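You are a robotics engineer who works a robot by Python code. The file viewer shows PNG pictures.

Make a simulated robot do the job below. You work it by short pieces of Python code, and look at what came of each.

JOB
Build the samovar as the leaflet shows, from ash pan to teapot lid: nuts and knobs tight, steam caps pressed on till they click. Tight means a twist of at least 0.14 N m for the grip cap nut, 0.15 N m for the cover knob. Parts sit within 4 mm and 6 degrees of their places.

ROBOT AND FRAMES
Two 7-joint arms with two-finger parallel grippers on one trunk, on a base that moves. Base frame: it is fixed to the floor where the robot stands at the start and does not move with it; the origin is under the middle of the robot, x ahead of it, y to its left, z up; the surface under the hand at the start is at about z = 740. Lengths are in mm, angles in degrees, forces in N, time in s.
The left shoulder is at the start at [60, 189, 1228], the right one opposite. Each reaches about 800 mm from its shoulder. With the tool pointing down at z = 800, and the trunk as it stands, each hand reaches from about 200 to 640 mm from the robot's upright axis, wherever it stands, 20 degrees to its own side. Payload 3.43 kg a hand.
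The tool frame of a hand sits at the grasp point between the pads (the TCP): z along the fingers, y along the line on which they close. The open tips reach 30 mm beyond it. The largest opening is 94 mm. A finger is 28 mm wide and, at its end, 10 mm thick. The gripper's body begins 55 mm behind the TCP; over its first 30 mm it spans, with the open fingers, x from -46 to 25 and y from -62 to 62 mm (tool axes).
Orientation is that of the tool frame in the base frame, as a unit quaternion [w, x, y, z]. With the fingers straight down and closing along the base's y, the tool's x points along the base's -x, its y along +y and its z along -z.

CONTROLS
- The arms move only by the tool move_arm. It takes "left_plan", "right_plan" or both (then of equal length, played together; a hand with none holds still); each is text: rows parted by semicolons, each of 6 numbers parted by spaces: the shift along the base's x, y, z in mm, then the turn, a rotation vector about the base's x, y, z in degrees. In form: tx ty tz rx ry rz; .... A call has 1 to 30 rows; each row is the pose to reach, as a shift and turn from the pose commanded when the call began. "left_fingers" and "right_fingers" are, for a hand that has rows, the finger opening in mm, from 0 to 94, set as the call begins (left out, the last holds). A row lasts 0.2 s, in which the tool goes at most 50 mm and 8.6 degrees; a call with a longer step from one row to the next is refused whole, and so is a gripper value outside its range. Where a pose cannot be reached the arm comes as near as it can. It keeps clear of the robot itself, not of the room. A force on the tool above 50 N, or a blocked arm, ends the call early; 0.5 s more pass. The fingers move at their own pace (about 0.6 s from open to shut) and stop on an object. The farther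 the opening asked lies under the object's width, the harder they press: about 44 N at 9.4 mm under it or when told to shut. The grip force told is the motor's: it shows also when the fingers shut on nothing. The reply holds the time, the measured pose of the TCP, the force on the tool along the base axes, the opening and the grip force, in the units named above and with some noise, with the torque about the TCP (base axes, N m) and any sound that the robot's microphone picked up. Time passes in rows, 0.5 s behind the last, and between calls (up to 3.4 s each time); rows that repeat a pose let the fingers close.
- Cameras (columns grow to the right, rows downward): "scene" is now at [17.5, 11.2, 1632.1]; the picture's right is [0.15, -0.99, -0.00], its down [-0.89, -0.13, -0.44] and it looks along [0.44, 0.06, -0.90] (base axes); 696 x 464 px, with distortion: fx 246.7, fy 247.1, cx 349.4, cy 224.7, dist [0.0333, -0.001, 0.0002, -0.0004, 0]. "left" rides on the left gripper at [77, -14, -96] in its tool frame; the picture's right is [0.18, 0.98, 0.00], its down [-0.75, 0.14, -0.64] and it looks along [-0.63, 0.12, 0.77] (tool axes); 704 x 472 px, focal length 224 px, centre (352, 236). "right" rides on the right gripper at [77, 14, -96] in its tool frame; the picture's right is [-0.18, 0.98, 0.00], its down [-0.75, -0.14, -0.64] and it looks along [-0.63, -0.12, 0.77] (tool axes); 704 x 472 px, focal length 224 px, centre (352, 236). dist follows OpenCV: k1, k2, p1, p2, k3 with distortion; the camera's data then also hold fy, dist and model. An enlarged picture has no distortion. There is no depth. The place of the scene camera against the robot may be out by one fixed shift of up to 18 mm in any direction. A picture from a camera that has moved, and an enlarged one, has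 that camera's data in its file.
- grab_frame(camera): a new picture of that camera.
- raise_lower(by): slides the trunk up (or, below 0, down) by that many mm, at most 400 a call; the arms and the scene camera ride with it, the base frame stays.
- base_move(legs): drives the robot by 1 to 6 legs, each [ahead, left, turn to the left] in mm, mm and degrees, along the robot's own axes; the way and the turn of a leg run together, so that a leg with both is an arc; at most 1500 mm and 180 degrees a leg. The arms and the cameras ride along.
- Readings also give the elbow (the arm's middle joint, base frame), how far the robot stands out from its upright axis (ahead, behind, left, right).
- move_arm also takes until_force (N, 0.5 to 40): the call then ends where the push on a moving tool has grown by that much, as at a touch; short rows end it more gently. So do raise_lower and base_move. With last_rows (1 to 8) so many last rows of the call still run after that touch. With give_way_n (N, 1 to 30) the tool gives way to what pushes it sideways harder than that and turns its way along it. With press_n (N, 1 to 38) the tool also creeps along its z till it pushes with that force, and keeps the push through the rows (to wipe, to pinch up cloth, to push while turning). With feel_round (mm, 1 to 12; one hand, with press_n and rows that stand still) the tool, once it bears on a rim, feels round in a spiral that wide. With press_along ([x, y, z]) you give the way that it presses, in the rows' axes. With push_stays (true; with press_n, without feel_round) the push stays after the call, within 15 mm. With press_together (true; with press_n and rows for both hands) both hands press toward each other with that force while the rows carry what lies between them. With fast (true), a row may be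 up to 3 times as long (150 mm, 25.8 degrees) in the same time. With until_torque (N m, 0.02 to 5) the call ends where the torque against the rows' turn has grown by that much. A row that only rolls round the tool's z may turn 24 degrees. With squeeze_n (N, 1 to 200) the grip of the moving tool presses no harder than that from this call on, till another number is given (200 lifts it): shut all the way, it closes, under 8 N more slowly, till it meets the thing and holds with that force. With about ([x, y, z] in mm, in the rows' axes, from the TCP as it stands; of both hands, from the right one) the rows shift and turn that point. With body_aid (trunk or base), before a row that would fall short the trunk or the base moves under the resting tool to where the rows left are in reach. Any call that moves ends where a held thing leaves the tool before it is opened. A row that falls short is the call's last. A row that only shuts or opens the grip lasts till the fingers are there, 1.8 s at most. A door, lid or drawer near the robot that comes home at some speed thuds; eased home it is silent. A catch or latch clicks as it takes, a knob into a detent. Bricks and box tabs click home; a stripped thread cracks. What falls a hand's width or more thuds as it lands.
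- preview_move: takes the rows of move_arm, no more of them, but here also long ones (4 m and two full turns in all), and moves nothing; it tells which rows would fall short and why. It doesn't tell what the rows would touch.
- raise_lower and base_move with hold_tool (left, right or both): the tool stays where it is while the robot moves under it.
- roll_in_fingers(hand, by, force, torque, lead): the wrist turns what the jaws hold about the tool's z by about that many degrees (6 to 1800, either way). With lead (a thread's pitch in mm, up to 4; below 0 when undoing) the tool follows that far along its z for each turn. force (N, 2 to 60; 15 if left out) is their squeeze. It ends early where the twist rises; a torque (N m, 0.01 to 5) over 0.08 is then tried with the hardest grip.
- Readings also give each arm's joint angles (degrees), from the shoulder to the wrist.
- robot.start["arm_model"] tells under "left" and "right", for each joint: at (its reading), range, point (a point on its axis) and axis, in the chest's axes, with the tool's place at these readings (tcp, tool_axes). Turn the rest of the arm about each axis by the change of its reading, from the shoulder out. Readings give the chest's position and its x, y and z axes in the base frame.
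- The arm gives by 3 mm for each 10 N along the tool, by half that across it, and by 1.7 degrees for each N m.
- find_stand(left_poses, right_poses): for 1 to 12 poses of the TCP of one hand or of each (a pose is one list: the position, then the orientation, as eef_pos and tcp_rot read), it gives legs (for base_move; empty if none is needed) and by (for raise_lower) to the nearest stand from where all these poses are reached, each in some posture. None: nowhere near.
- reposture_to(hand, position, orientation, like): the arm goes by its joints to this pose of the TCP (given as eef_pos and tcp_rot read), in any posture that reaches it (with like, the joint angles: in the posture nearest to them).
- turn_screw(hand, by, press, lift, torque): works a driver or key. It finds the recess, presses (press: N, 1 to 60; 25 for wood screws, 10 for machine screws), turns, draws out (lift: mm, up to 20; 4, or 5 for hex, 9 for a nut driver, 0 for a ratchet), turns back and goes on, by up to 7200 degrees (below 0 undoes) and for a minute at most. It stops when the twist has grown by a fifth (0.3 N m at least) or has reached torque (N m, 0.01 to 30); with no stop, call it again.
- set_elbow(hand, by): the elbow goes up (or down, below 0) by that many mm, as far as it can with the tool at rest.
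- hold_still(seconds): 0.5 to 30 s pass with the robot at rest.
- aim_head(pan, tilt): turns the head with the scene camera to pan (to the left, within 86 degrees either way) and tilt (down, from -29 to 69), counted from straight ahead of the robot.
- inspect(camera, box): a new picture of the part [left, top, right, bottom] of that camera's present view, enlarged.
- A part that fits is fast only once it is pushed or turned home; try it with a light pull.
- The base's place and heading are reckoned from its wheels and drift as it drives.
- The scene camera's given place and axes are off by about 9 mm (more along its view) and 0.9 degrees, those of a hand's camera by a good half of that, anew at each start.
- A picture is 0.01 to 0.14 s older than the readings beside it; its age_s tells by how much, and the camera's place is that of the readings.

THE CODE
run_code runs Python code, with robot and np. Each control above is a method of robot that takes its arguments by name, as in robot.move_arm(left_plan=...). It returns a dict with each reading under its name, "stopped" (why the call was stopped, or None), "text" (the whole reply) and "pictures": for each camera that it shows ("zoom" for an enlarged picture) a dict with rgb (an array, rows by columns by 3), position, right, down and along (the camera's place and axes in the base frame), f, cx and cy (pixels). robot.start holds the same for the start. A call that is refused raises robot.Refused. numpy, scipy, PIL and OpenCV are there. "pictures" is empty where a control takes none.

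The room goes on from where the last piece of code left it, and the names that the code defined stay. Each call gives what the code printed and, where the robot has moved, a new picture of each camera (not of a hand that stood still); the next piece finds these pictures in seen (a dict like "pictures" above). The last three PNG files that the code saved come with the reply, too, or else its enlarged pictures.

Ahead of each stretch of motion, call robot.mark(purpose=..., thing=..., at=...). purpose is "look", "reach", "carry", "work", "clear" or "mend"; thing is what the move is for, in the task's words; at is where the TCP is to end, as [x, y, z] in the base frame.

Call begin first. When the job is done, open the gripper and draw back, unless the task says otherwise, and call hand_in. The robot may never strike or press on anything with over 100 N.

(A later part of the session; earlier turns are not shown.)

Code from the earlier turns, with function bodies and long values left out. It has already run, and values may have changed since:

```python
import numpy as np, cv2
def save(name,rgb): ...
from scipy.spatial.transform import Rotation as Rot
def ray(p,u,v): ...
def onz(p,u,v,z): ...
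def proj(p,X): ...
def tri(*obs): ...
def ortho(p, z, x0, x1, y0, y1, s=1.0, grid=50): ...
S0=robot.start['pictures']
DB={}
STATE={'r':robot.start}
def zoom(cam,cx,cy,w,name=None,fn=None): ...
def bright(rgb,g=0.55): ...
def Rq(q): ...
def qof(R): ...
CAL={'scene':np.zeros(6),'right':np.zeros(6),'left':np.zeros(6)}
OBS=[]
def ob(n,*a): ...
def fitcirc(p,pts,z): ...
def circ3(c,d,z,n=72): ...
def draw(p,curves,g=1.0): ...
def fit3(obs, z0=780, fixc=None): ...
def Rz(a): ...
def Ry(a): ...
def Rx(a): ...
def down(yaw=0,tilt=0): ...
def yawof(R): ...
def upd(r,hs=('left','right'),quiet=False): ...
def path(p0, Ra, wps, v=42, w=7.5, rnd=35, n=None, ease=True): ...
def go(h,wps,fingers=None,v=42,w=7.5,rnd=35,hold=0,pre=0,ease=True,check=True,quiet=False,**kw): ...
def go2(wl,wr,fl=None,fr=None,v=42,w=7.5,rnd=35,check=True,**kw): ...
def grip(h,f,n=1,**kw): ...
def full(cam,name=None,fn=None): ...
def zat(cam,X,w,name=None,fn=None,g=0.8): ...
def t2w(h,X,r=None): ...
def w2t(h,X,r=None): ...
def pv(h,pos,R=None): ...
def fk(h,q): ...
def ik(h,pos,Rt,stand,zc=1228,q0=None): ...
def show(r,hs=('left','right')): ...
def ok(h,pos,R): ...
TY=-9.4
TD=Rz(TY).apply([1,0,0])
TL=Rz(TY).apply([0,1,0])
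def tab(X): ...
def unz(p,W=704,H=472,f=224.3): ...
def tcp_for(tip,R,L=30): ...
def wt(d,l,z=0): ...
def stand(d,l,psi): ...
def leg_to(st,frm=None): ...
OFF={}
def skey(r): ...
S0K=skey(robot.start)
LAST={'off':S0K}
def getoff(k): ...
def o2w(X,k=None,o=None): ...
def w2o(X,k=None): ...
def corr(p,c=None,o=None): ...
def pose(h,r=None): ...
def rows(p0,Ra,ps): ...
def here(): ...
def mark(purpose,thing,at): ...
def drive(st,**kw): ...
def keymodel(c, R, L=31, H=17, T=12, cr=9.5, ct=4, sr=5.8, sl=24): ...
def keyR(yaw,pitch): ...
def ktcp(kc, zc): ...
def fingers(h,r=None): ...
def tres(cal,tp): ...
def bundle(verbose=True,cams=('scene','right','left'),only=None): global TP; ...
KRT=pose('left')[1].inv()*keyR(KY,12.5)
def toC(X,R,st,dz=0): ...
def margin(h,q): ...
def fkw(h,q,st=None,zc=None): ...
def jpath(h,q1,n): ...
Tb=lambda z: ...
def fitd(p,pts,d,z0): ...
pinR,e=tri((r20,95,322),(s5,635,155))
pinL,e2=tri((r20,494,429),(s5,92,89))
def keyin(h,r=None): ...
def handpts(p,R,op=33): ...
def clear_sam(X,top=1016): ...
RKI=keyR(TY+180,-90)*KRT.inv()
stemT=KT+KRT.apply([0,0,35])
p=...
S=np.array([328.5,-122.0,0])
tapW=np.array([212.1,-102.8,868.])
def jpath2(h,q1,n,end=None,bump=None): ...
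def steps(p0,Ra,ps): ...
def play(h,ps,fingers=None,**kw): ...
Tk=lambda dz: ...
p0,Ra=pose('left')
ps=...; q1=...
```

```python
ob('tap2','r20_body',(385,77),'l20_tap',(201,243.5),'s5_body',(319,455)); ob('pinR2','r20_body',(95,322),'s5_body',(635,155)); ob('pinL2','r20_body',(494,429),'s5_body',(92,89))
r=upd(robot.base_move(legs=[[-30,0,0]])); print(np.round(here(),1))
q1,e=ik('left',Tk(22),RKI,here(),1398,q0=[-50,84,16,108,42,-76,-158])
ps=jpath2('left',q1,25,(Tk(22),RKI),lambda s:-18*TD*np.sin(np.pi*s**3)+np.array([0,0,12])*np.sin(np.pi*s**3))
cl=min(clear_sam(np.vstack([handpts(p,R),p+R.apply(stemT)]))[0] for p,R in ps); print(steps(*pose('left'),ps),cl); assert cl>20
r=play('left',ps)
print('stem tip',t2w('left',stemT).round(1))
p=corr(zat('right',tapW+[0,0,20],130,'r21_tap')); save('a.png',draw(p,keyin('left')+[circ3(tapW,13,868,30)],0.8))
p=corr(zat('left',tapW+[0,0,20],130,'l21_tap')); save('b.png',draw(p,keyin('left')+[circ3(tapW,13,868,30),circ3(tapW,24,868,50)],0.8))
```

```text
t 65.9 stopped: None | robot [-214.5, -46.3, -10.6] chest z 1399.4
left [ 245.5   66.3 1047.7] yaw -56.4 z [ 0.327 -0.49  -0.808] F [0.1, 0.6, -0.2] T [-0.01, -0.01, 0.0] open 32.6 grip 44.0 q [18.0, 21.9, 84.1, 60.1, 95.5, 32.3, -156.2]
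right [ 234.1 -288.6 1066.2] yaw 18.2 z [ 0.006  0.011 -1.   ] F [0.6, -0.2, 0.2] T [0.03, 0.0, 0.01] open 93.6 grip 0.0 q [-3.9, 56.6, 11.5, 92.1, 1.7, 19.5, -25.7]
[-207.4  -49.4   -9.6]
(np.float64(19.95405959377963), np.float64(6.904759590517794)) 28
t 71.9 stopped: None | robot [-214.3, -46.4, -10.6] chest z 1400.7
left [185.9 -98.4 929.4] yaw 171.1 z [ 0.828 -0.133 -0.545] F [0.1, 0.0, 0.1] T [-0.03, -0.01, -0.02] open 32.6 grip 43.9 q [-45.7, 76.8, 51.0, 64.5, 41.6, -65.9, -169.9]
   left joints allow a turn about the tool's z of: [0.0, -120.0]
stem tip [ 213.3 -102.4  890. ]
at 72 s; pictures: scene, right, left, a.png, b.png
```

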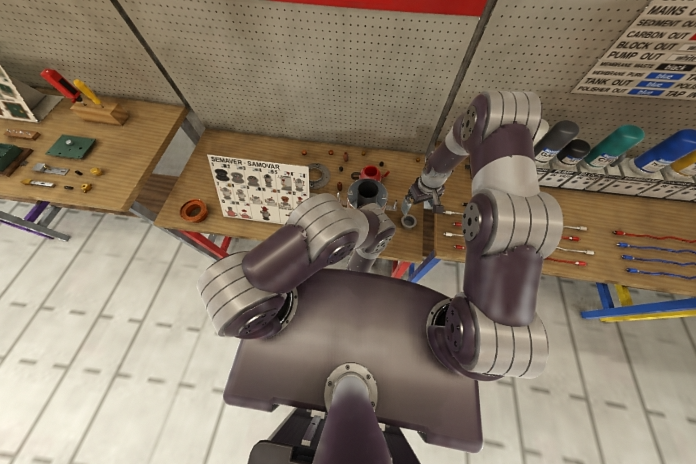

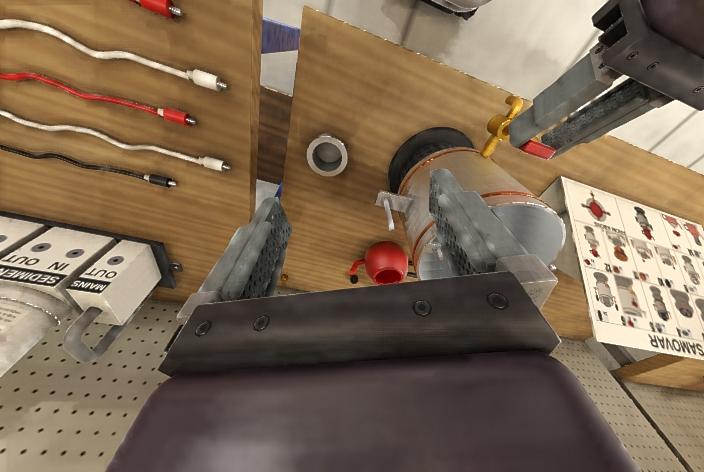

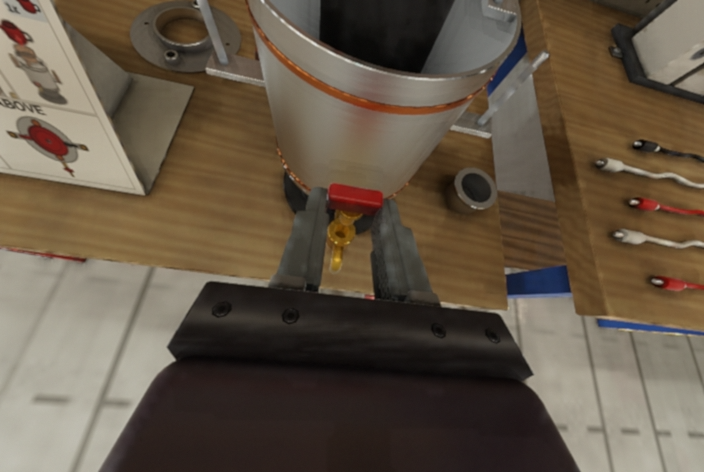

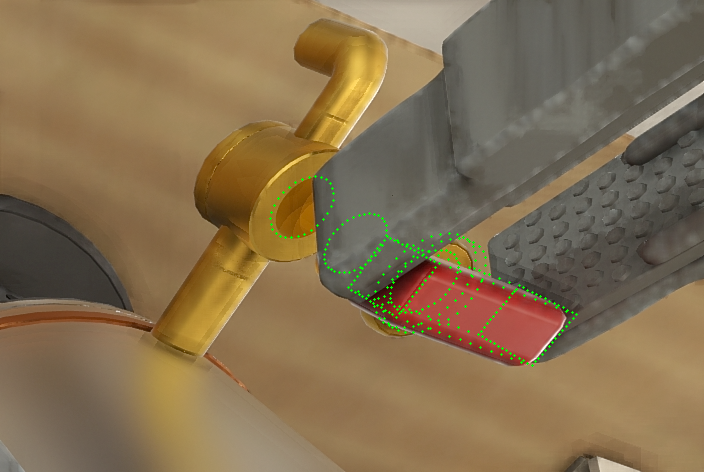

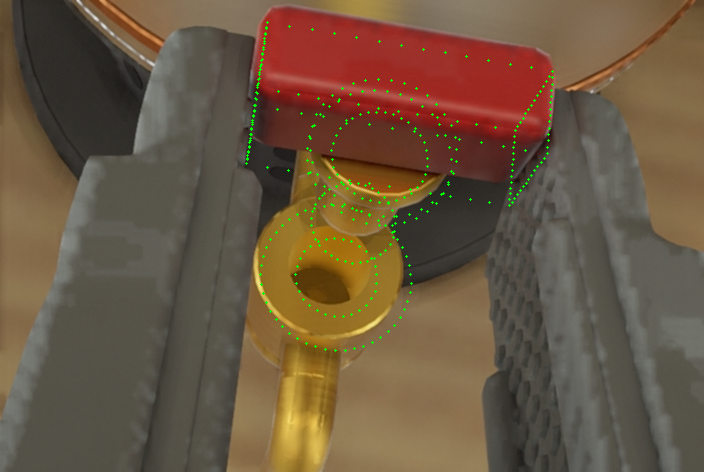

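```python
seenk=set()
for n,p in DB.items():
    h=p['cam']
    if h=='scene': continue
    k=(h,)+tuple(np.round(p['position'],0))
    if k in seenk: continue
    seenk.add(k); rd=p['read']; t=np.array(rd[h+'_eef_pos']); R=Rq(rd[h+'_tcp_rot'])
    M=np.stack([p['right'],p['down'],p['along']],1)
    nom=np.array([77,14 if h=='right' else -14,-96])
    print(n,R.inv().apply(p['position']-t).round(1),'world err',(p['position']-t-R.apply(nom)).round(1),R.inv().apply(p['along']).round(3),R.inv().apply(p['right']).round(3),'yaw %.0f'%yawof(R))
```

```text
r_base [ 77.   14.8 -97.7] world err [0.  0.8 1.7] [-0.631 -0.118  0.767] [-0.184  0.983  0.   ] yaw -0
l_far [ 74.2 -14.2 -96.8] world err [ 2.8 -0.2  0.7] [-0.633  0.118  0.765] [0.184 0.983 0.   ] yaw -0
r1_pan [ 77.3  14.7 -97.5] world err [-0.3  0.7  1.5] [-0.63  -0.118  0.767] [-0.184  0.983  0.   ] yaw -0
r2_pan [ 74.8  13.3 -97.5] world err [ 2.2 -0.7  1.5] [-0.63  -0.117  0.767] [-0.184  0.983 -0.002] yaw 0
r3_base [ 76.7  13.5 -97.5] world err [ 0.3 -0.5  1.5] [-0.633 -0.116  0.765] [-0.181  0.983 -0.   ] yaw -0
r4_base [ 77.5  13.6 -96.5] world err [-0.5 -0.4  0.5] [-0.632 -0.117  0.766] [-0.184  0.983 -0.001] yaw -0
l1_key [ 75.5 -12.9 -96.6] world err [1.5 1.1 0.6] [-0.631  0.117  0.767] [0.185 0.983 0.002] yaw 0
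r5_grate [ 76.7  14.1 -96. ] world err [ 0.3 -0.1 -0. ] [-0.632 -0.119  0.766] [-0.183  0.983  0.001] yaw -19
r6_grate [ 77.   13.2 -98. ] world err [-0.7 -0.6  1.9] [-0.63  -0.116  0.768] [-0.184  0.983 -0.002] yaw -19
r7_base [ 75.7  13.2 -99.5] world err [ 0.2 -0.9  3.7] [-0.63  -0.119  0.768] [-0.185  0.983  0.001] yaw -19
r8_base [ 74.9  14.7 -98.3] world err [1.7 0.1 2.6] [-0.631 -0.118  0.767] [-0.186  0.982 -0.002] yaw -19
r9_base [ 77.4  14.8 -97.3] world err [-0.4  0.8  1.2] [-0.632 -0.118  0.766] [-0.184  0.983 -0.001] yaw -8
r10_lid [ 75.4  15.9 -97.9] world err [0.5 2.4 1.9] [-0.63  -0.116  0.768] [-0.183  0.983 -0.001] yaw 28
r11_body [ 76.9  13.5 -97.1] world err [ 0.2 -0.4  1.1] [-0.631 -0.118  0.767] [-0.183  0.983  0.001] yaw 19
r12_body [ 75.6  15.6 -98.1] world err [0.8 1.9 2.1] [-0.629 -0.119  0.768] [-0.184  0.983  0.002] yaw 18
l12_key [ 74.5 -13.4 -97.2] world err [ 1.  -0.4  2.6] [-0.63   0.115  0.768] [0.184 0.983 0.003] yaw -53
l13_key [ 75.1 -11.5 -96.9] world err [2.4 1.  2. ] [-0.634  0.118  0.765] [0.185 0.983 0.001] yaw -53
l14_key [ 76.2 -13.4 -95.3] world err [ 1.2 -0.5  0. ] [-0.633  0.12   0.765] [ 0.186  0.983 -0.001] yaw -53
r15_body [ 76.1  14.6 -97.8] world err [0.6 0.9 1.9] [-0.63  -0.118  0.768] [-0.184  0.983  0.   ] yaw 18
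r16_body [ 76.7  15.1 -96.2] world err [-0.   1.1  0.2] [-0.632 -0.117  0.766] [-0.183  0.983 -0.   ] yaw 18
l16_key [ 76.3 -13.3 -96.8] world err [0.6 0.3 1.1] [-0.631  0.117  0.767] [0.184 0.983 0.002] yaw -56
l17_base [ 75.9 -13.9 -96.6] world err [ 0.4 -0.4  1.2] [-0.628  0.115  0.769] [0.184 0.983 0.003] yaw -57
r17_key [ 74.8  14.7 -98. ] world err [1.9 1.3 2. ] [-0.633 -0.118  0.765] [-0.183  0.983  0.   ] yaw 16
l18_base [ 75.3 -12.7 -97.6] world err [1.4 0.3 2.3] [-0.629  0.118  0.768] [ 0.183  0.983 -0.   ] yaw -57
r20_body [ 76.7  11.7 -99.9] world err [ 1.  -2.1  3.9] [-0.631 -0.12   0.767] [-0.183  0.983  0.003] yaw 17
l20_tap [ 76.1 -14.7 -95.8] world err [-0.2 -1.1  0.4] [-0.631  0.118  0.767] [ 0.184  0.983 -0.   ] yaw -57
r21_tap [ 75.9  13.8 -97.9] world err [1.1 0.1 2. ] [-0.631 -0.117  0.767] [-0.182  0.983  0.001] yaw 17
l21_tap [ 77.3 -13.7 -93.6] world err [ 2.1 -0.7 -1.1] [-0.631  0.117  0.766] [ 0.182  0.983 -0.001] yaw 170
at 72 s; pictures: none, as the robot has not moved
```

```python
for ns in (['l17_base','l17_far','l18_base','l19_base','l20_tap'],['r12_body','r12_key','r13_key','r14_key'],['l1_key','l1_full'],['r15_body']):
    for n in ns:
        p=DB[n]; h=p['cam']; print(n,p['position'],p['along'],p['read'][h+'_eef_pos'],p['read'][h+'_tcp_rot'],p['read']['chest position'])
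for i in range(3): print(robot.grab_frame(camera='left')['pictures']['left']['position'])
```

```text
l17_base [ 198.5  149.8 1080.6] [ 0.6156 -0.7472 -0.2507] [274.0, 57.7, 1047.3] [0.272, 0.456, 0.834, -0.149] [-181.6, -53.4, 1398.3]
l17_far [ 198.5  149.8 1080.6] [ 0.6156 -0.7472 -0.2507] [274.0, 57.7, 1047.3] [0.272, 0.456, 0.834, -0.149] [-181.6, -53.4, 1398.3]
l18_base [ 198.2  150.4 1081.5] [ 0.6177 -0.7459 -0.2493] [272.7, 57.6, 1047.1] [0.272, 0.456, 0.834, -0.149] [-182.9, -55.6, 1398.5]
l19_base [ 198.5  150.2 1081.4] [ 0.6175 -0.7459 -0.2498] [273.0, 57.3, 1047.0] [0.271, 0.457, 0.834, -0.148] [-182.9, -55.8, 1398.4]
l20_tap [ 197.1  147.8 1081.3] [ 0.6171 -0.7461 -0.2497] [273.0, 56.4, 1048.5] [0.271, 0.457, 0.834, -0.148] [-184.2, -54.5, 1398.0]
r12_body [ 653.9  357.1 1083.6] [ 0.6345  0.087  -0.7681] [730.5, 366.4, 985.5] [0.0, -0.16, 0.987, 0.001] [189.8, 475.8, 1234.5]
r12_key [ 653.9  357.1 1083.6] [ 0.6345  0.087  -0.7681] [730.5, 366.4, 985.5] [0.0, -0.16, 0.987, 0.001] [189.8, 475.8, 1234.5]
r13_key [ 653.9  357.  1083.7] [ 0.6346  0.0871 -0.768 ] [730.5, 366.3, 985.5] [0.0, -0.16, 0.987, 0.001] [189.8, 475.7, 1234.5]
r14_key [ 653.9  357.  1083.6] [ 0.6345  0.0871 -0.7681] [730.5, 366.3, 985.5] [0.0, -0.16, 0.987, 0.001] [189.8, 475.7, 1234.5]
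l1_key [ 462.8  370.8 1162.1] [ 0.6325  0.1186 -0.7654] [538.5, 383.9, 1065.7] [0.001, 0.0, 1.0, 0.001] [3.3, -0.3, 1232.1]
l1_full [ 462.8  370.8 1162.1] [ 0.6325  0.1186 -0.7654] [538.5, 383.9, 1065.7] [0.001, 0.0, 1.0, 0.001] [3.3, -0.3, 1232.1]
r15_body [ 653.6  357.7 1019.2] [ 0.6369  0.0825 -0.7665] [730.7, 367.3, 921.5] [0.001, -0.155, 0.988, 0.001] [190.2, 475.3, 1234.5]
[ 144.6  -81.6 1045.1]
[ 144.6  -81.6 1045.1]
[ 144.6  -81.6 1045.1]
at 72 s; pictures: none, as the robot has not moved
```

```python
NOM={}
for h in ('left','right'):
    o=[];Rs=[]
    for n,p in DB.items():
        if p['cam']!=h: continue
        rd=p['read']; t=np.array(rd[h+'_eef_pos']); R=Rq(rd[h+'_tcp_rot'])
        o.append(R.inv().apply(p['position']-t)); Rs.append(R.inv()*Rot.from_matrix(np.stack([p['right'],p['down'],p['along']],1)))
    NOM[h]=(np.mean(o,0),Rot.concatenate(Rs).mean().as_matrix()); print(h,NOM[h][0].round(2))
def corr(p,c=None,o=None):
    h=p['cam']; c=CAL[h] if c is None else c
    rd=p['read']; k=skey(rd); o=getoff(k) if o is None else o
    if '_M' not in p:
        if h=='scene':
            M=np.stack([p['right'],p['down'],p['along']],1); U,_,Vt=np.linalg.svd(M); p['_M']=U@Vt; p['_p']=np.array(p['position'])
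        else:
            R=Rq(rd[h+'_tcp_rot']); p['_M']=R.as_matrix()@NOM[h][1]; p['_p']=np.array(rd[h+'_eef_pos'])+R.apply(NOM[h][0])
    M=p['_M']; M2=Rz(o[2]).as_matrix()@M@Rot.from_rotvec(np.radians(c[3:])).as_matrix()
    q=dict(p); q['position']=o2w(p['_p']+M@c[:3],k,o); q['right'],q['down'],q['along']=M2.T
    return q
ob('tap2','l21_tap',(328,266))
ob('tap2','r21_tap',(311,208))
zoom('left',500,90,140,'l21_pin','a.png'); zoom('left',190,50,140,'l21_cover','b.png'); zoom('right',390,215,110,'r21_pin','c.png')
```

```text
left [ 75.34 -13.35 -96.6 ]
right [ 76.44  14.29 -97.71]
at 72 s; pictures: a.png, b.png, c.png
```

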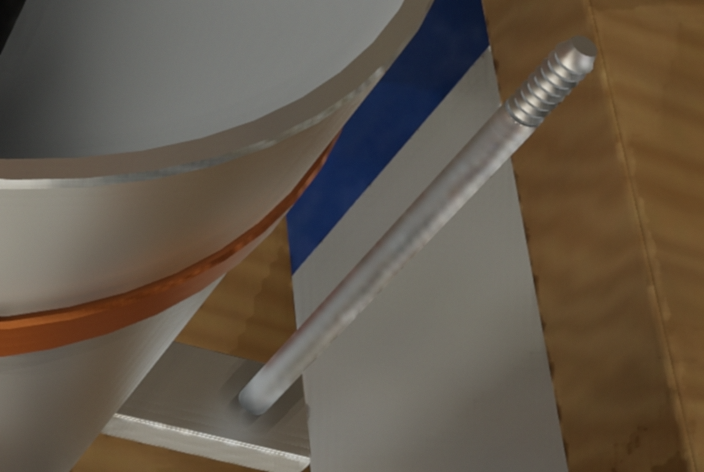

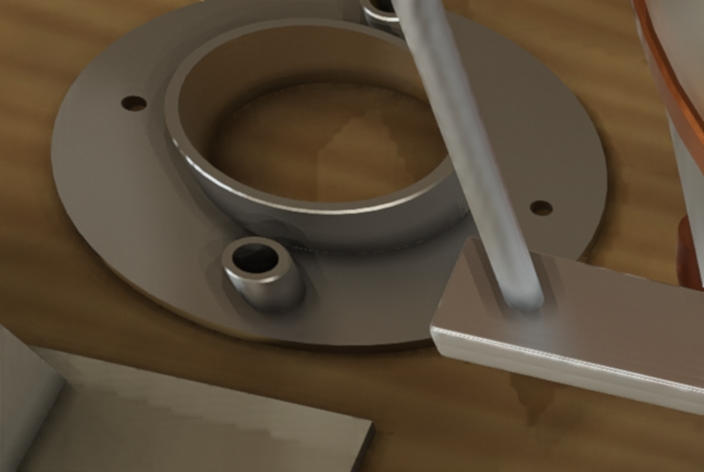

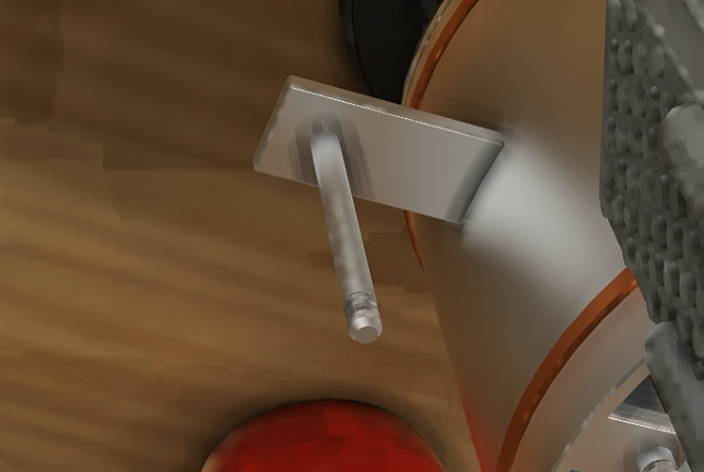

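```python
ob('pinR2','l21_pin',(584,47),'r21_pin',(366.5,335))
for n,uv in [('holeL',(133.5,103.5)),('holeR',(541.5,208)),('nozN',(255.5,258)),('foot',(372,421))]: ob(n,'l21_cover',uv)
P=bundle(only=['tap2','pinR2','pinL2','gratetop','gripN','knobL','holeR','stemend'])
for h in ('left','right'):
    q=corr(DB['l21_tap' if h=='left' else 'r21_tap']); print(h,w2t(h,q['position'],q['read']).round(1))
lt=corr(DB['l21_tap'])
# key pose in the tool: refit from the left picture (head ends and stem tip), depth as before
print('stem tip px',proj(lt,t2w('left',stemT)))
zt=t2w('left',stemT)[2]; tipW=onz(lt,360,196,zt); print('tip seen',tipW.round(1),'model',t2w('left',stemT).round(1))
for z in (866,868,870): print(z,fitcirc(lt,[(254,268),(403,268),(328,338),(275,318),(385,315),(285,205)],z),fitcirc(lt,[(289,268),(366,268),(328,304),(328,231)],z))
save('a.png',draw(lt,keyin('left')+[circ3(P['tap2'],13,P['tap2'][2],30),circ3(P['tap2'],24,P['tap2'][2],50)],0.8))
```

```text
scene [-0.79  0.23  3.89 -0.82 -0.28 -0.18]
right [-0.57 -0.24  2.83 -0.01 -0.27 -0.21]
left [-1.28 -3.94 -3.68  0.34  0.4  -0.11]
tool pts [ 23.5 -64.   38.8  21.3  12.3  30.    0.7] res 0.50
{(187.8, 477.0, -9.0): [1.14, -1.56, 0.53], (-188.4, -54.5, -10.5): [6.37, -2.39, 1.03], (-188.4, -54.4, -10.5): [-3.22, 8.8, 0.17], (-214.3, -46.4, -10.6): [-1.15, 13.37, -0.37]}
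{'gratetop': [327.7, -120.7, 816.6], 'gripN': [514.5, -6.0, 794.5], 'holeR': [588.5, 64.0, 742.4], 'knobL': [633.8, -11.9, 760.6], 'pinL2': [336.8, -1.8, 962.0], 'pinR2': [295.1, -229.9, 964.1], 'stemend': [668.0, 558.9, 755.2], 'tap2': [200.6, -95.2, 870.1]}
rms 1.41 [(('foot', 'l21_cover'), [-1.3, 19.9]), (('holeR', 'l21_cover'), [-0.3, -4.6]), (('nozF', 'l1_cover'), [2.2, 3.7])]
left [ 80.4 -15.6 -96.9]
right [ 74.9  13.4 -95.4]
stem tip px [[354.30274747 197.24402469]]
tip seen [203.8 -96.8 890. ] model [203.7 -95.9 890. ]
866 (array([201.3, -95.1]), np.float64(24.2), np.float64(0.25)) (array([201., -95.]), np.float64(12.3), np.float64(0.03))
868 (array([200.7, -94.8]), np.float64(24.0), np.float64(0.25)) (array([200.4, -94.7]), np.float64(12.2), np.float64(0.03))
870 (array([200. , -94.5]), np.float64(23.7), np.float64(0.24)) (array([199.7, -94.4]), np.float64(12.1), np.float64(0.03))
at 72 s; pictures: a.png
```

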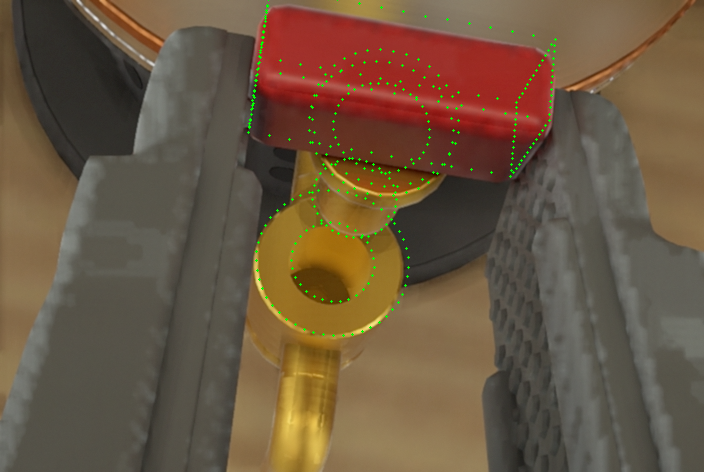

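```python
STANDS=[S0K,(187.8,477.0,-9.0),(-188.4,-54.5,-10.5),(-214.3,-46.4,-10.6)]
def skey(r):
    k=tuple(r['robot x, y, heading'])
    for q in STANDS:
        if np.abs(np.array(q)-k).max()<0.8: return q
    STANDS.append(k); return k
for k in list(OFF):
    if k not in STANDS: del OFF[k]
OFF[STANDS[3]]=np.array([7.,-3,1.0]); LAST['off']=STANDS[3]
P=bundle(only=['tap2','pinR2','pinL2','gratetop','gripN','knobL','holeR','foot'])
q=corr(DB['l21_cover'])
for n,uv in [('holeL',(133.5,103.5)),('holeR',(541.5,208)),('nozN',(255.5,258)),('foot',(372,421))]: print(n,onz(q,*uv,P[n][2]).round(1),P[n].round(1))
```

```text
scene [-0.86  1.61  4.24 -0.73 -0.26 -0.19]
right [-0.59 -0.66  2.79 -0.07 -0.28 -0.21]
left [-1.22 -4.45 -3.7   0.21  0.39 -0.12]
tool pts [ 23.8 -63.8  38.8  21.3  12.5  30.    0.7] res 0.50
{(187.8, 477.0, -9.0): [1.3, -1.56, 0.52], (-188.4, -54.5, -10.5): [3.57, 0.08, 0.9], (-214.3, -46.4, -10.6): [4.88, 4.46, 0.35]}
{'foot': [474.3, 103.1, 744.5], 'gratetop': [326.8, -120.4, 816.5], 'gripN': [514.7, -6.0, 794.2], 'holeR': [588.7, 64.1, 742.4], 'knobL': [634.0, -12.0, 760.8], 'pinL2': [342.3, -3.8, 961.7], 'pinR2': [303.7, -232.3, 963.4], 'tap2': [207.4, -98.9, 869.6]}
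rms 1.62 [(('foot', 'l21_cover'), [-3.7, 23.9]), (('nozF', 'l1_cover'), [2.3, 3.7]), (('holeR', 'l1_cover'), [2.7, -0.8])]
holeL [610.7 191.4 742.2] [611.  190.1 742.2]
holeR [587.2  65.1 742.4] [588.7  64.1 742.4]
nozN [536.3 139.8 752.2] [536.5 138.4 752.2]
foot [484.6 104.3 744.5] [474.3 103.1 744.5]
at 72 s; pictures: none, as the robot has not moved
```

```python
def addfull(p,cam,rd): q=dict(p); q['cam']=cam; q['read']=rd; return q
s0=corr(addfull(S0['scene'],'scene',robot.start))
a=ortho(corr(DB['s_foot']),743,420,540,40,200,4,20); b=ortho(corr(DB['r3_cover']),743,420,540,40,200,4,20); c=ortho(corr(DB['l21_cover']),743,420,540,40,200,4,20)
d=ortho(corr(zat('left',[440,110,743],130)),743,420,540,40,200,4,20)
save('a.png',np.vstack([np.hstack([a,b]),np.hstack([c,d])]))
e=ortho(s0,964,440,620,60,600,1.5,50); f=ortho(corr(full('scene')),964,440,620,60,600,1.5,50)
save('b.png',np.vstack([e,f]))
```

```text
at 72 s; pictures: a.png, b.png
```

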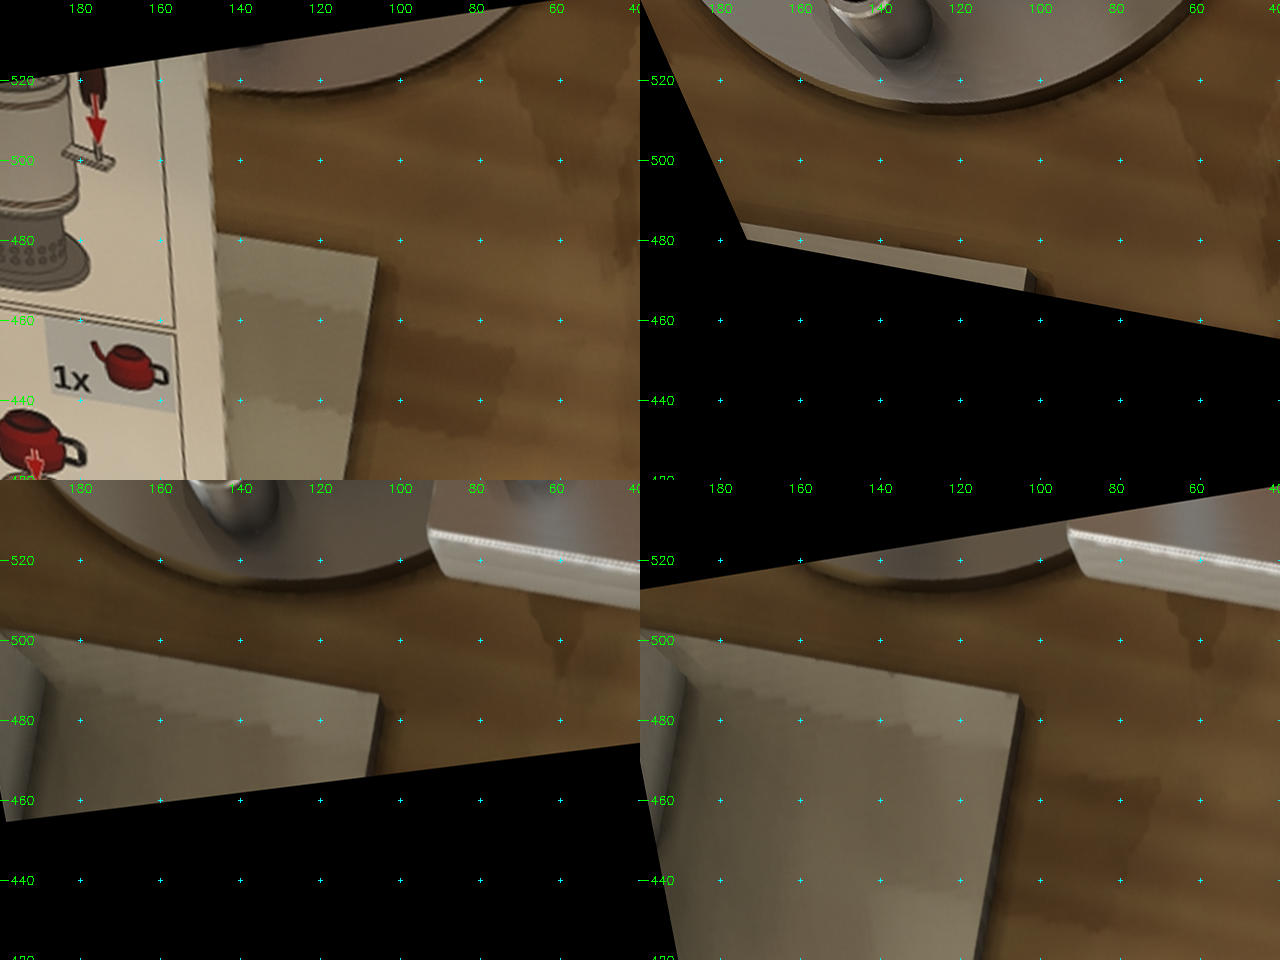

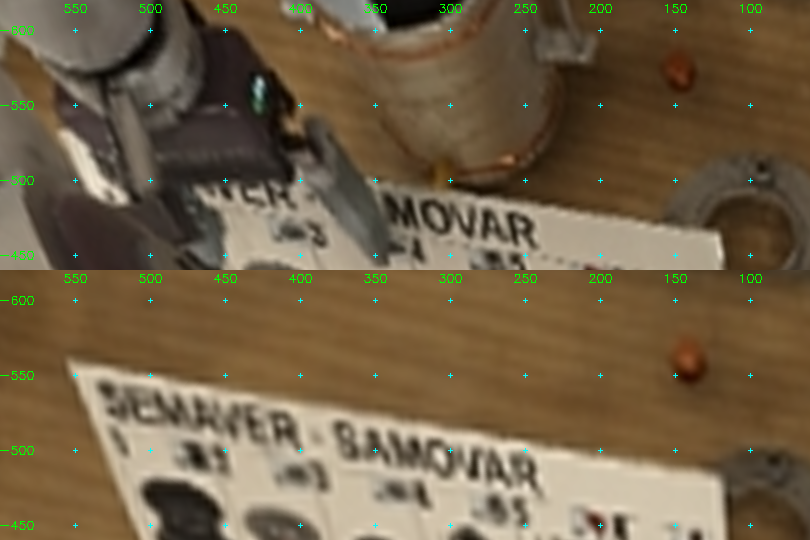

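```python
for n,uv in [('r3_base',(540.5,221)),('r4_base',(541.5,221)),('r7_base',(597,137)),('r9_base',(546,175)),('r10_lid',(427,114))]:
    q=corr(unz(DB[n])); print(n,DB[n]['read']['clock'],onz(q,*uv,743).round(1))
r10f=corr(unz(DB['r10_lid'])); r20f=corr(unz(DB['r20_body'])); r21f=corr(unz(DB['r21_tap'])); l17f=corr(unz(DB['l17_base'])); l1f=corr(DB['l1_full'])
print('top right',tri((r20f,613,332),(l17f,522,234),(corr(DB['s3_far']),141,208)))
print('top right r10',tri((r10f,578,146),(l17f,522,234)))
print('top left',tri((l1f,531,192),(corr(DB['s2_key']),437,116)))
```

```text
r3_base 6.9 [472.4 104.3 743. ]
r4_base 13.3 [472.8 108.2 743. ]
r7_base 24.3 [484.3 104.  743. ]
r9_base 30.0 [486.7 104.5 743. ]
r10_lid 33.3 [487.5 102.4 743. ]
top right (array([ 444.73939155,  111.41413507, 1004.4227219 ]), [0.7, 0.8, 0.4])
top right r10 (array([ 448.89843863,  110.83103546, 1004.14053224]), [0.1, 0.1])
top left (array([ 516.384431  ,  523.55084771, 1005.37252447]), [1.0, 1.0])
at 72 s; pictures: none, as the robot has not moved
```

```python
OBS[:]=[o for o in OBS if not (o[0]=='foot' and o[1]=='l21_cover')]
P=bundle(only=['tap2','pinR2','pinL2','gratetop','gripN','knobL','holeR','foot'])
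def clear_sam(X,top=1016):
    rr=np.linalg.norm(X[:,:2]-S[:2],axis=1); d1=np.hypot(np.maximum(rr-82,0),np.maximum(X[:,2]-top,0))
    ds=[d1]+[np.hypot(np.maximum(np.linalg.norm(X[:,:2]-pp[:2],axis=1)-20,0),np.maximum(X[:,2]-pp[2],0)) for pp in (pinL,pinR)]
    T=np.c_[X@TD,X@TL,X[:,2]]; zl=np.clip((T[:,0]-255)/(421-255),0,1)*266+740
    dl=np.sqrt(np.maximum(175-T[:,1],0)**2+np.maximum(T[:,1]-610,0)**2+(np.maximum(T[:,2]-zl,0)*np.where(T[:,0]<421,0.53,1))**2+np.maximum(T[:,0]-470,0)**2+np.maximum(250-T[:,0],0)**2)
    return round(float(np.min(ds))),round(float(dl.min()))
lt=corr(DB['l21_tap']); zt=t2w('left',stemT)[2]; tipW=onz(lt,360,196,zt); stemT=w2t('left',tipW)
c,d,_=fitcirc(lt,[(254,268),(403,268),(328,338),(275,318),(385,315),(285,205)],868.5); tapW=np.array([*c,868.5]); print('hole',tapW,d,'tip',tipW.round(1),stemT.round(1))
RKI=keyR(TY+180,-90)*KRT.inv(); Tk=lambda dz: tapW+[0,0,dz]-RKI.apply(stemT)
r=go('left',[(Tk(6),RKI)],v=8)
print('stem tip',t2w('left',stemT).round(1))
p=corr(zat('left',tapW+[0,0,10],100,'l22_tap')); save('a.png',draw(p,[circ3(tapW,24,868.5,50),circ3(t2w('left',stemT),12,t2w('left',stemT)[2],30)],0.8))
```

```text
scene [-1.81  1.04  3.84 -0.75 -0.22 -0.17]
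right [-0.53 -0.36  2.33 -0.09 -0.29 -0.2 ]
left [-1.27 -4.15 -4.19  0.2   0.38 -0.12]
tool pts [ 23.6 -64.3  39.   21.4  12.3  29.9   0.8] res 0.49
{(187.8, 477.0, -9.0): [1.31, -1.83, 0.54], (-188.4, -54.5, -10.5): [5.63, -2.56, 1.05], (-214.3, -46.4, -10.6): [7.46, 0.39, 0.64]}
{'foot': [475.4, 105.6, 742.6], 'gratetop': [327.4, -120.6, 817.4], 'gripN': [514.6, -6.1, 795.1], 'holeR': [588.6, 63.9, 743.3], 'knobL': [633.9, -12.1, 761.5], 'pinL2': [344.6, -5.0, 962.3], 'pinR2': [307.0, -233.5, 963.6], 'tap2': [209.8, -100.7, 870.2]}
rms 0.63 [(('nozF', 'l1_cover'), [2.4, 3.7]), (('knobL', 'l1_cover'), [-0.3, -2.2]), (('pinLb', 'l1_body'), [2.0, 1.2])]
hole [ 209.9 -100.2  868.5] 23.9 tip [ 213.4 -102.2  890. ] [-17.8   0.2  44.8]
t 73.1 stopped: None | robot [-214.3, -46.4, -10.6] chest z 1400.7
left [182.9 -95.  914.4] yaw 170.8 z [ 0.826 -0.132 -0.548] F [0.2, 0.1, -0.1] T [-0.01, -0.01, 0.0] open 32.6 grip 43.9 q [-46.1, 80.3, 49.8, 62.0, 42.4, -65.6, -170.5]
   left joints allow a turn about the tool's z of: [0.0, -80.0]
stem tip [210.3 -99.5 874.9]
at 73 s; pictures: scene, left, a.png
```

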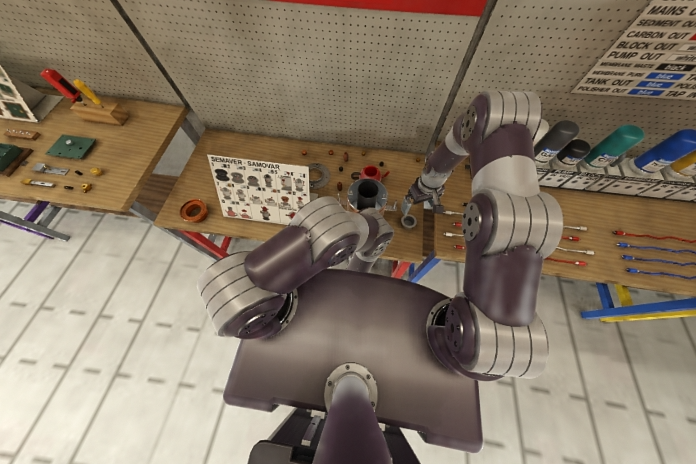

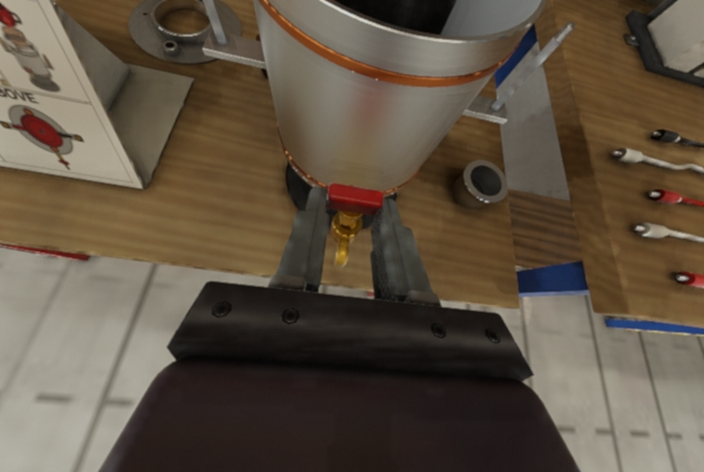

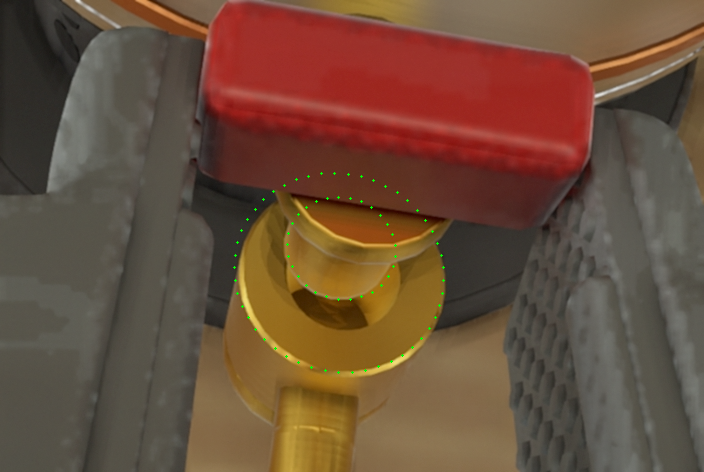

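```python
def still(n): return '; '.join(['0 0 0 0 0 0']*n)
mark('work','tap key',Tk(-24))
r=upd(robot.move_arm(left_plan=still(3),press_n=8,press_along=[0,0,-1],feel_round=3),('left',))
print('stem tip',t2w('left',stemT).round(1))
zat('left',tapW+[0,0,10],130,'l23_tap','a.png'); zat('right',tapW+[0,0,5],130,'r23_tap','b.png')
```

```text
t 93.2 stopped: None | robot [-214.3, -46.3, -10.6] chest z 1400.9
left [185.4 -94.3 885.8] yaw 169.6 z [ 0.825 -0.148 -0.545] F [-3.9, 3.2, 6.6] T [0.06, -0.02, 0.06] open 32.6 grip 43.6 q [-44.8, 88.6, 45.5, 56.7, 40.4, -64.9, -172.1]
   left_mean force: [-0.24, -0.24, 6.45] | left joints allow a turn about the tool's z of: [0.0, -110.0] | the left tool went since the first touch: [3.3, 1.2, 0.0]
stem tip [212.8 -99.3 846.4]
at 93 s; pictures: scene, left, a.png, b.png
```

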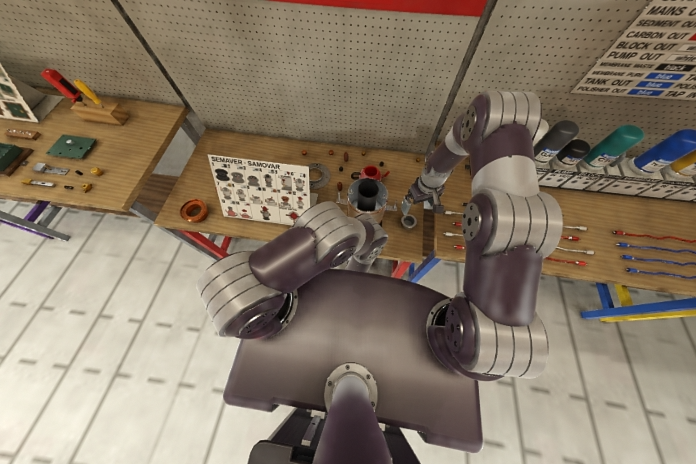

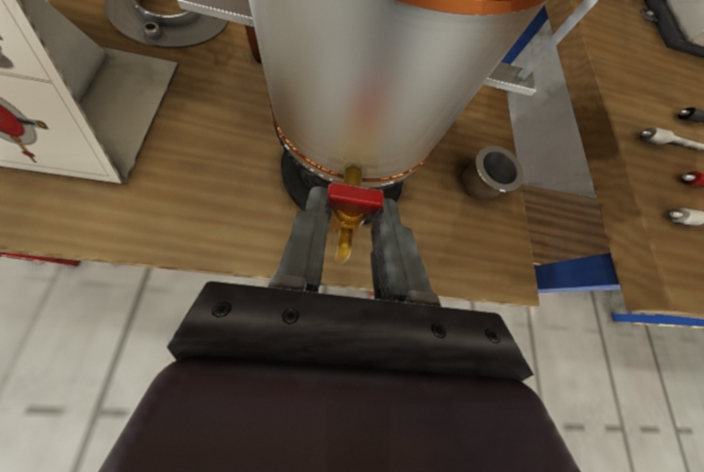

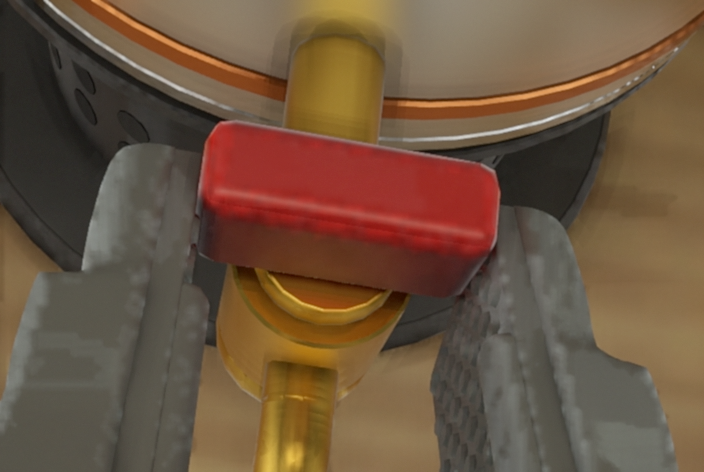

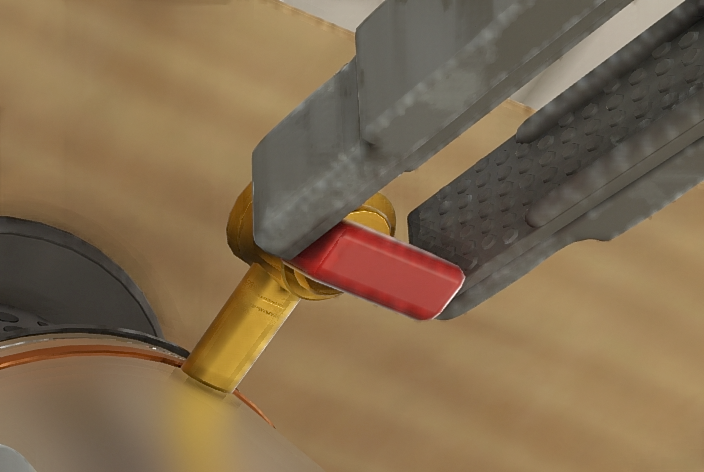

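```python
p0,Rl=pose('left'); mark('clear','tap key',p0-18*TD+[0,0,55])
r=go('left',[(p0-8*TD+[0,0,22],Rl),(p0-18*TD+[0,0,55],Rl)],fingers=52,pre=1)
zat('left',tapW+[0,0,10],130,'l24_tap','a.png'); zoom('right',390,215,110,'r24_pin','b.png')
A1=stand(75,-50,25); B_=stand(57,156,-60)
def fs(h,poses,st,zc):
    dz=zc-STATE['r']['chest position'][2]
    return robot.find_stand(**{h+'_poses':[toC(X,R,st,dz) for X,R in poses]})['text'].replace('\n',' ')
Z=np.array([0,0,1.])
def at(n,z): return np.array([P[n][0],P[n][1],z])
for zc in (1200,1230):
    print(zc,'nutR',ik('right',tcp_for(at('nutR',744),down(TY,4)),down(TY,4),A1,zc))
    for n,z,y,t in [('nutL',744,0,4),('knobR',750,-30,0),('gripF',775,-20,0),('gripN',775,-20,0),('capR',744,0,0),('capL',744,0,0)]:
        R=down(TY+y,t); print('  ',n,ik('left',tcp_for(at(n,z),R),R,B_,zc))
    for y in (-58,-20,20,-100,-140):
        print('  pinL yaw',y,ik('left',at('pinL2',990),down(TY+y),B_,zc),fs('left',[(at('pinL2',z),down(TY+y)) for z in (960,990,1040)],B_,zc))
```

```text
t 95.5 stopped: None | robot [-214.3, -46.4, -10.6] chest z 1400.4
left [169.6 -93.5 937.8] yaw 168.2 z [ 0.82  -0.172 -0.545] F [-0.4, 1.1, -0.3] T [-0.03, 0.02, 0.05] open 51.7 grip 0.2 q [-47.4, 74.7, 52.4, 69.0, 40.0, -68.9, -167.7]
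   left joints allow a turn about the tool's z of: [0.0, -120.0]
1200 nutR (array([ 37.,  94.,  19.,  10.,   1.,  53., -13.]), 0.0)
   nutL (array([36., 88., 20., 22., -2., 47., 25.]), 0.0)
   knobR (array([24., 94.,  9., 23., -0., 53.,  6.]), 0.0)
   gripF (array([44., 68., 20., 65., -0., 28., -4.]), 0.0)
   gripN (array([ 35.,  58.,  20., 111.,   0., -10.,   5.]), 0.0)
   capR (array([56., 77., 20., 50., -0., 34.,  4.]), 0.0)
   capL (array([ 73.,  75.,  20.,  55.,  -0.,  30., -13.]), 0.0)
  pinL yaw -58 (array([  2.,   6.,  31., 143.,   1.,   0.,  -1.]), 0.0) legs: [] by: -100.0
  pinL yaw -20 (array([  2.,   6.,  31., 143.,   1.,   0.,  37.]), 0.0) legs: [] by: -100.0
  pinL yaw 20 (array([  2.,   6.,  31., 143.,   1.,   0.,  77.]), 0.0) legs: [] by: -100.0
  pinL yaw -100 (array([  2.,   6.,  31., 143.,   1.,   0., -43.]), 0.0) legs: [] by: -100.0
  pinL yaw -140 (array([  2.,   6.,  31., 143.,   1.,   0., -83.]), 0.0) legs: [] by: -100.0
1230 nutR (array([ 37., 114.,  -9.,  19.,   1.,  53., -13.]), 0.0)
   nutL (array([ 36., 103.,  13.,   7.,  -2.,  53.,  25.]), 0.0)
   knobR (array([ 24., 111., -12.,  28.,  -0.,  53.,   6.]), 2.8)
   gripF (array([44., 73., 20., 60., -0., 27., -4.]), 0.0)
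   gripN (array([ 35.,  64.,  20., 107.,   0., -11.,   5.]), 0.0)
   capR (array([56., 83., 20., 43., -0., 35.,  4.]), 0.0)
   capL (array([ 73.,  81.,  20.,  48.,  -0.,  31., -13.]), 0.0)
  pinL yaw -58 (array([  2.,  -1.,  51., 130.,   1.,   0.,  -1.]), 0.0) legs: [[-75.0, 0.0, 0.0]] by: 0.0
  pinL yaw -20 (array([  2.,  -1.,  51., 130.,   1.,   0.,  37.]), 0.0) legs: [[-75.0, 0.0, 0.0]] by: 0.0
  pinL yaw 20 (array([  2.,  -1.,  51., 130.,   1.,   0.,  77.]), 0.0) legs: [] by: -100.0
  pinL yaw -100 (array([  2.,  -1.,  51., 130.,   1.,   0., -43.]), 0.0) legs: [[0.0, -75.0, 0.0]] by: 0.0
  pinL yaw -140 (array([  2.,  -1.,  51., 130.,   1.,   0., -83.]), 0.0) legs: [[-75.0, 0.0, 0.0]] by: 0.0
at 95 s; pictures: scene, left, a.png, b.png
```

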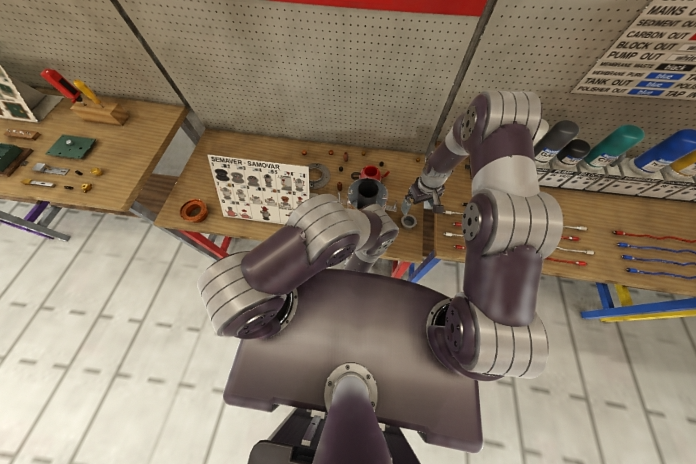

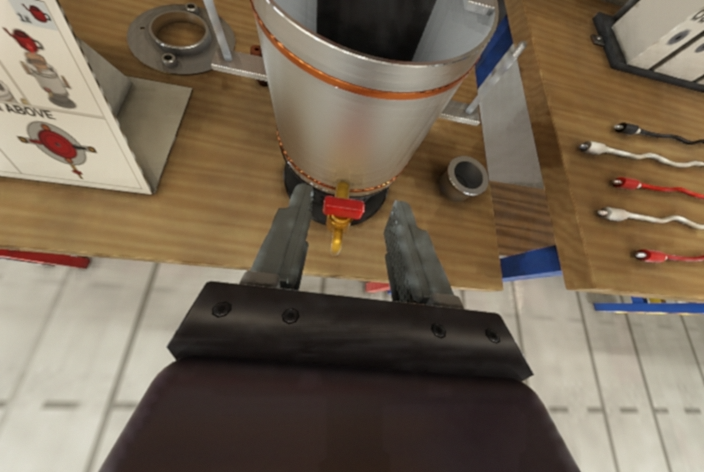

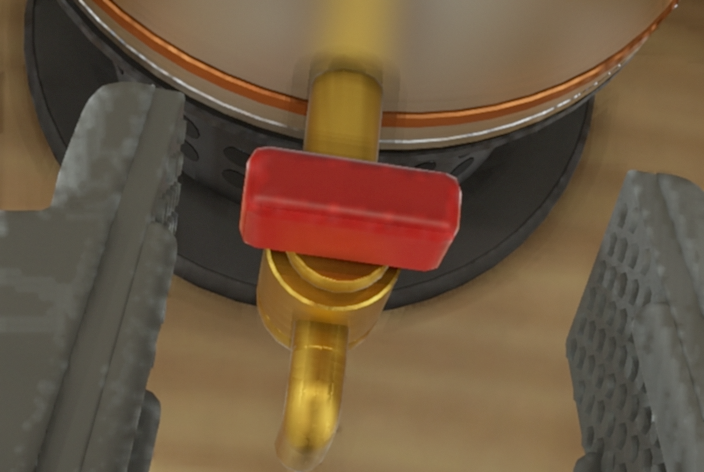

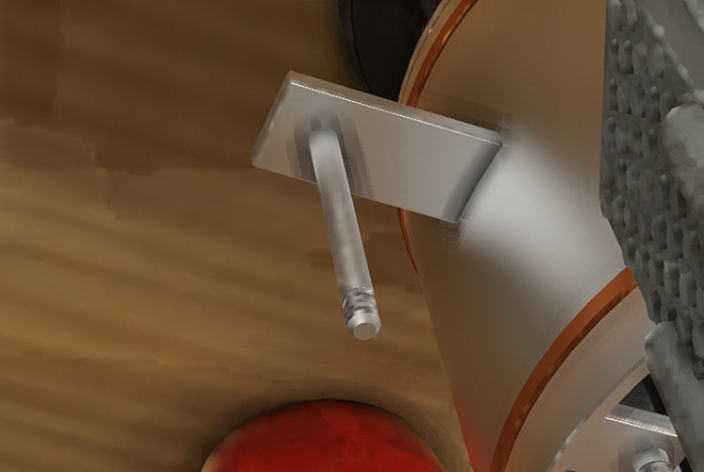

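```python
q=corr(DB['l24_tap']); a=onz(q,250,203,889); b=onz(q,455,227,889); print('key bar yaw',np.degrees(np.arctan2(*(a-b)[[1,0]]))-90, 'centre',((a+b)/2).round(1))
def standL(ds,ls,psi):
    o=Rz(psi).apply([58,189,0]); return stand(ds-o[0],ls-o[1],psi)
for zc in (1215,1160,1120):
    for ls in (200,215,230,245):
        st=standL(245,ls,-60)
        print(zc,ls,round(np.hypot(343-245,ls-50)),[fs('left',[(at('pinL2',z),down(TY+y)) for z in (950,990,1050)],st,zc) for y in (-60,0)])
```

```text
key bar yaw -9.017559994516702 centre [208.8 -99.3 889. ]
1215 200 179 ['legs: [] by: -100.0', 'legs: [] by: -100.0']
1215 215 192 ['legs: [] by: -100.0', 'legs: [] by: 0.0']
1215 230 205 ['legs: [] by: -100.0', 'legs: [] by: 0.0']
1215 245 218 ['legs: [] by: 0.0', 'legs: [] by: 0.0']
1160 200 179 ['legs: [[0.0, -75.0, 0.0]] by: 0.0', 'legs: [[0.0, 75.0, 0.0]] by: 0.0']
1160 215 192 ['legs: [[-75.0, 0.0, 0.0]] by: 0.0', 'legs: [] by: 0.0']
1160 230 205 ['legs: [] by: 0.0', 'legs: [] by: 0.0']
1160 245 218 ['legs: [] by: 0.0', 'legs: [] by: 0.0']
1120 200 179 ['legs: [] by: 0.0', 'legs: [] by: 0.0']
1120 215 192 ['legs: [] by: 0.0', 'legs: [] by: 0.0']
1120 230 205 ['legs: [] by: 0.0', 'legs: [] by: 0.0']
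1120 245 218 ['legs: [] by: 0.0', 'legs: [] by: 0.0']
at 95 s; pictures: scene
```

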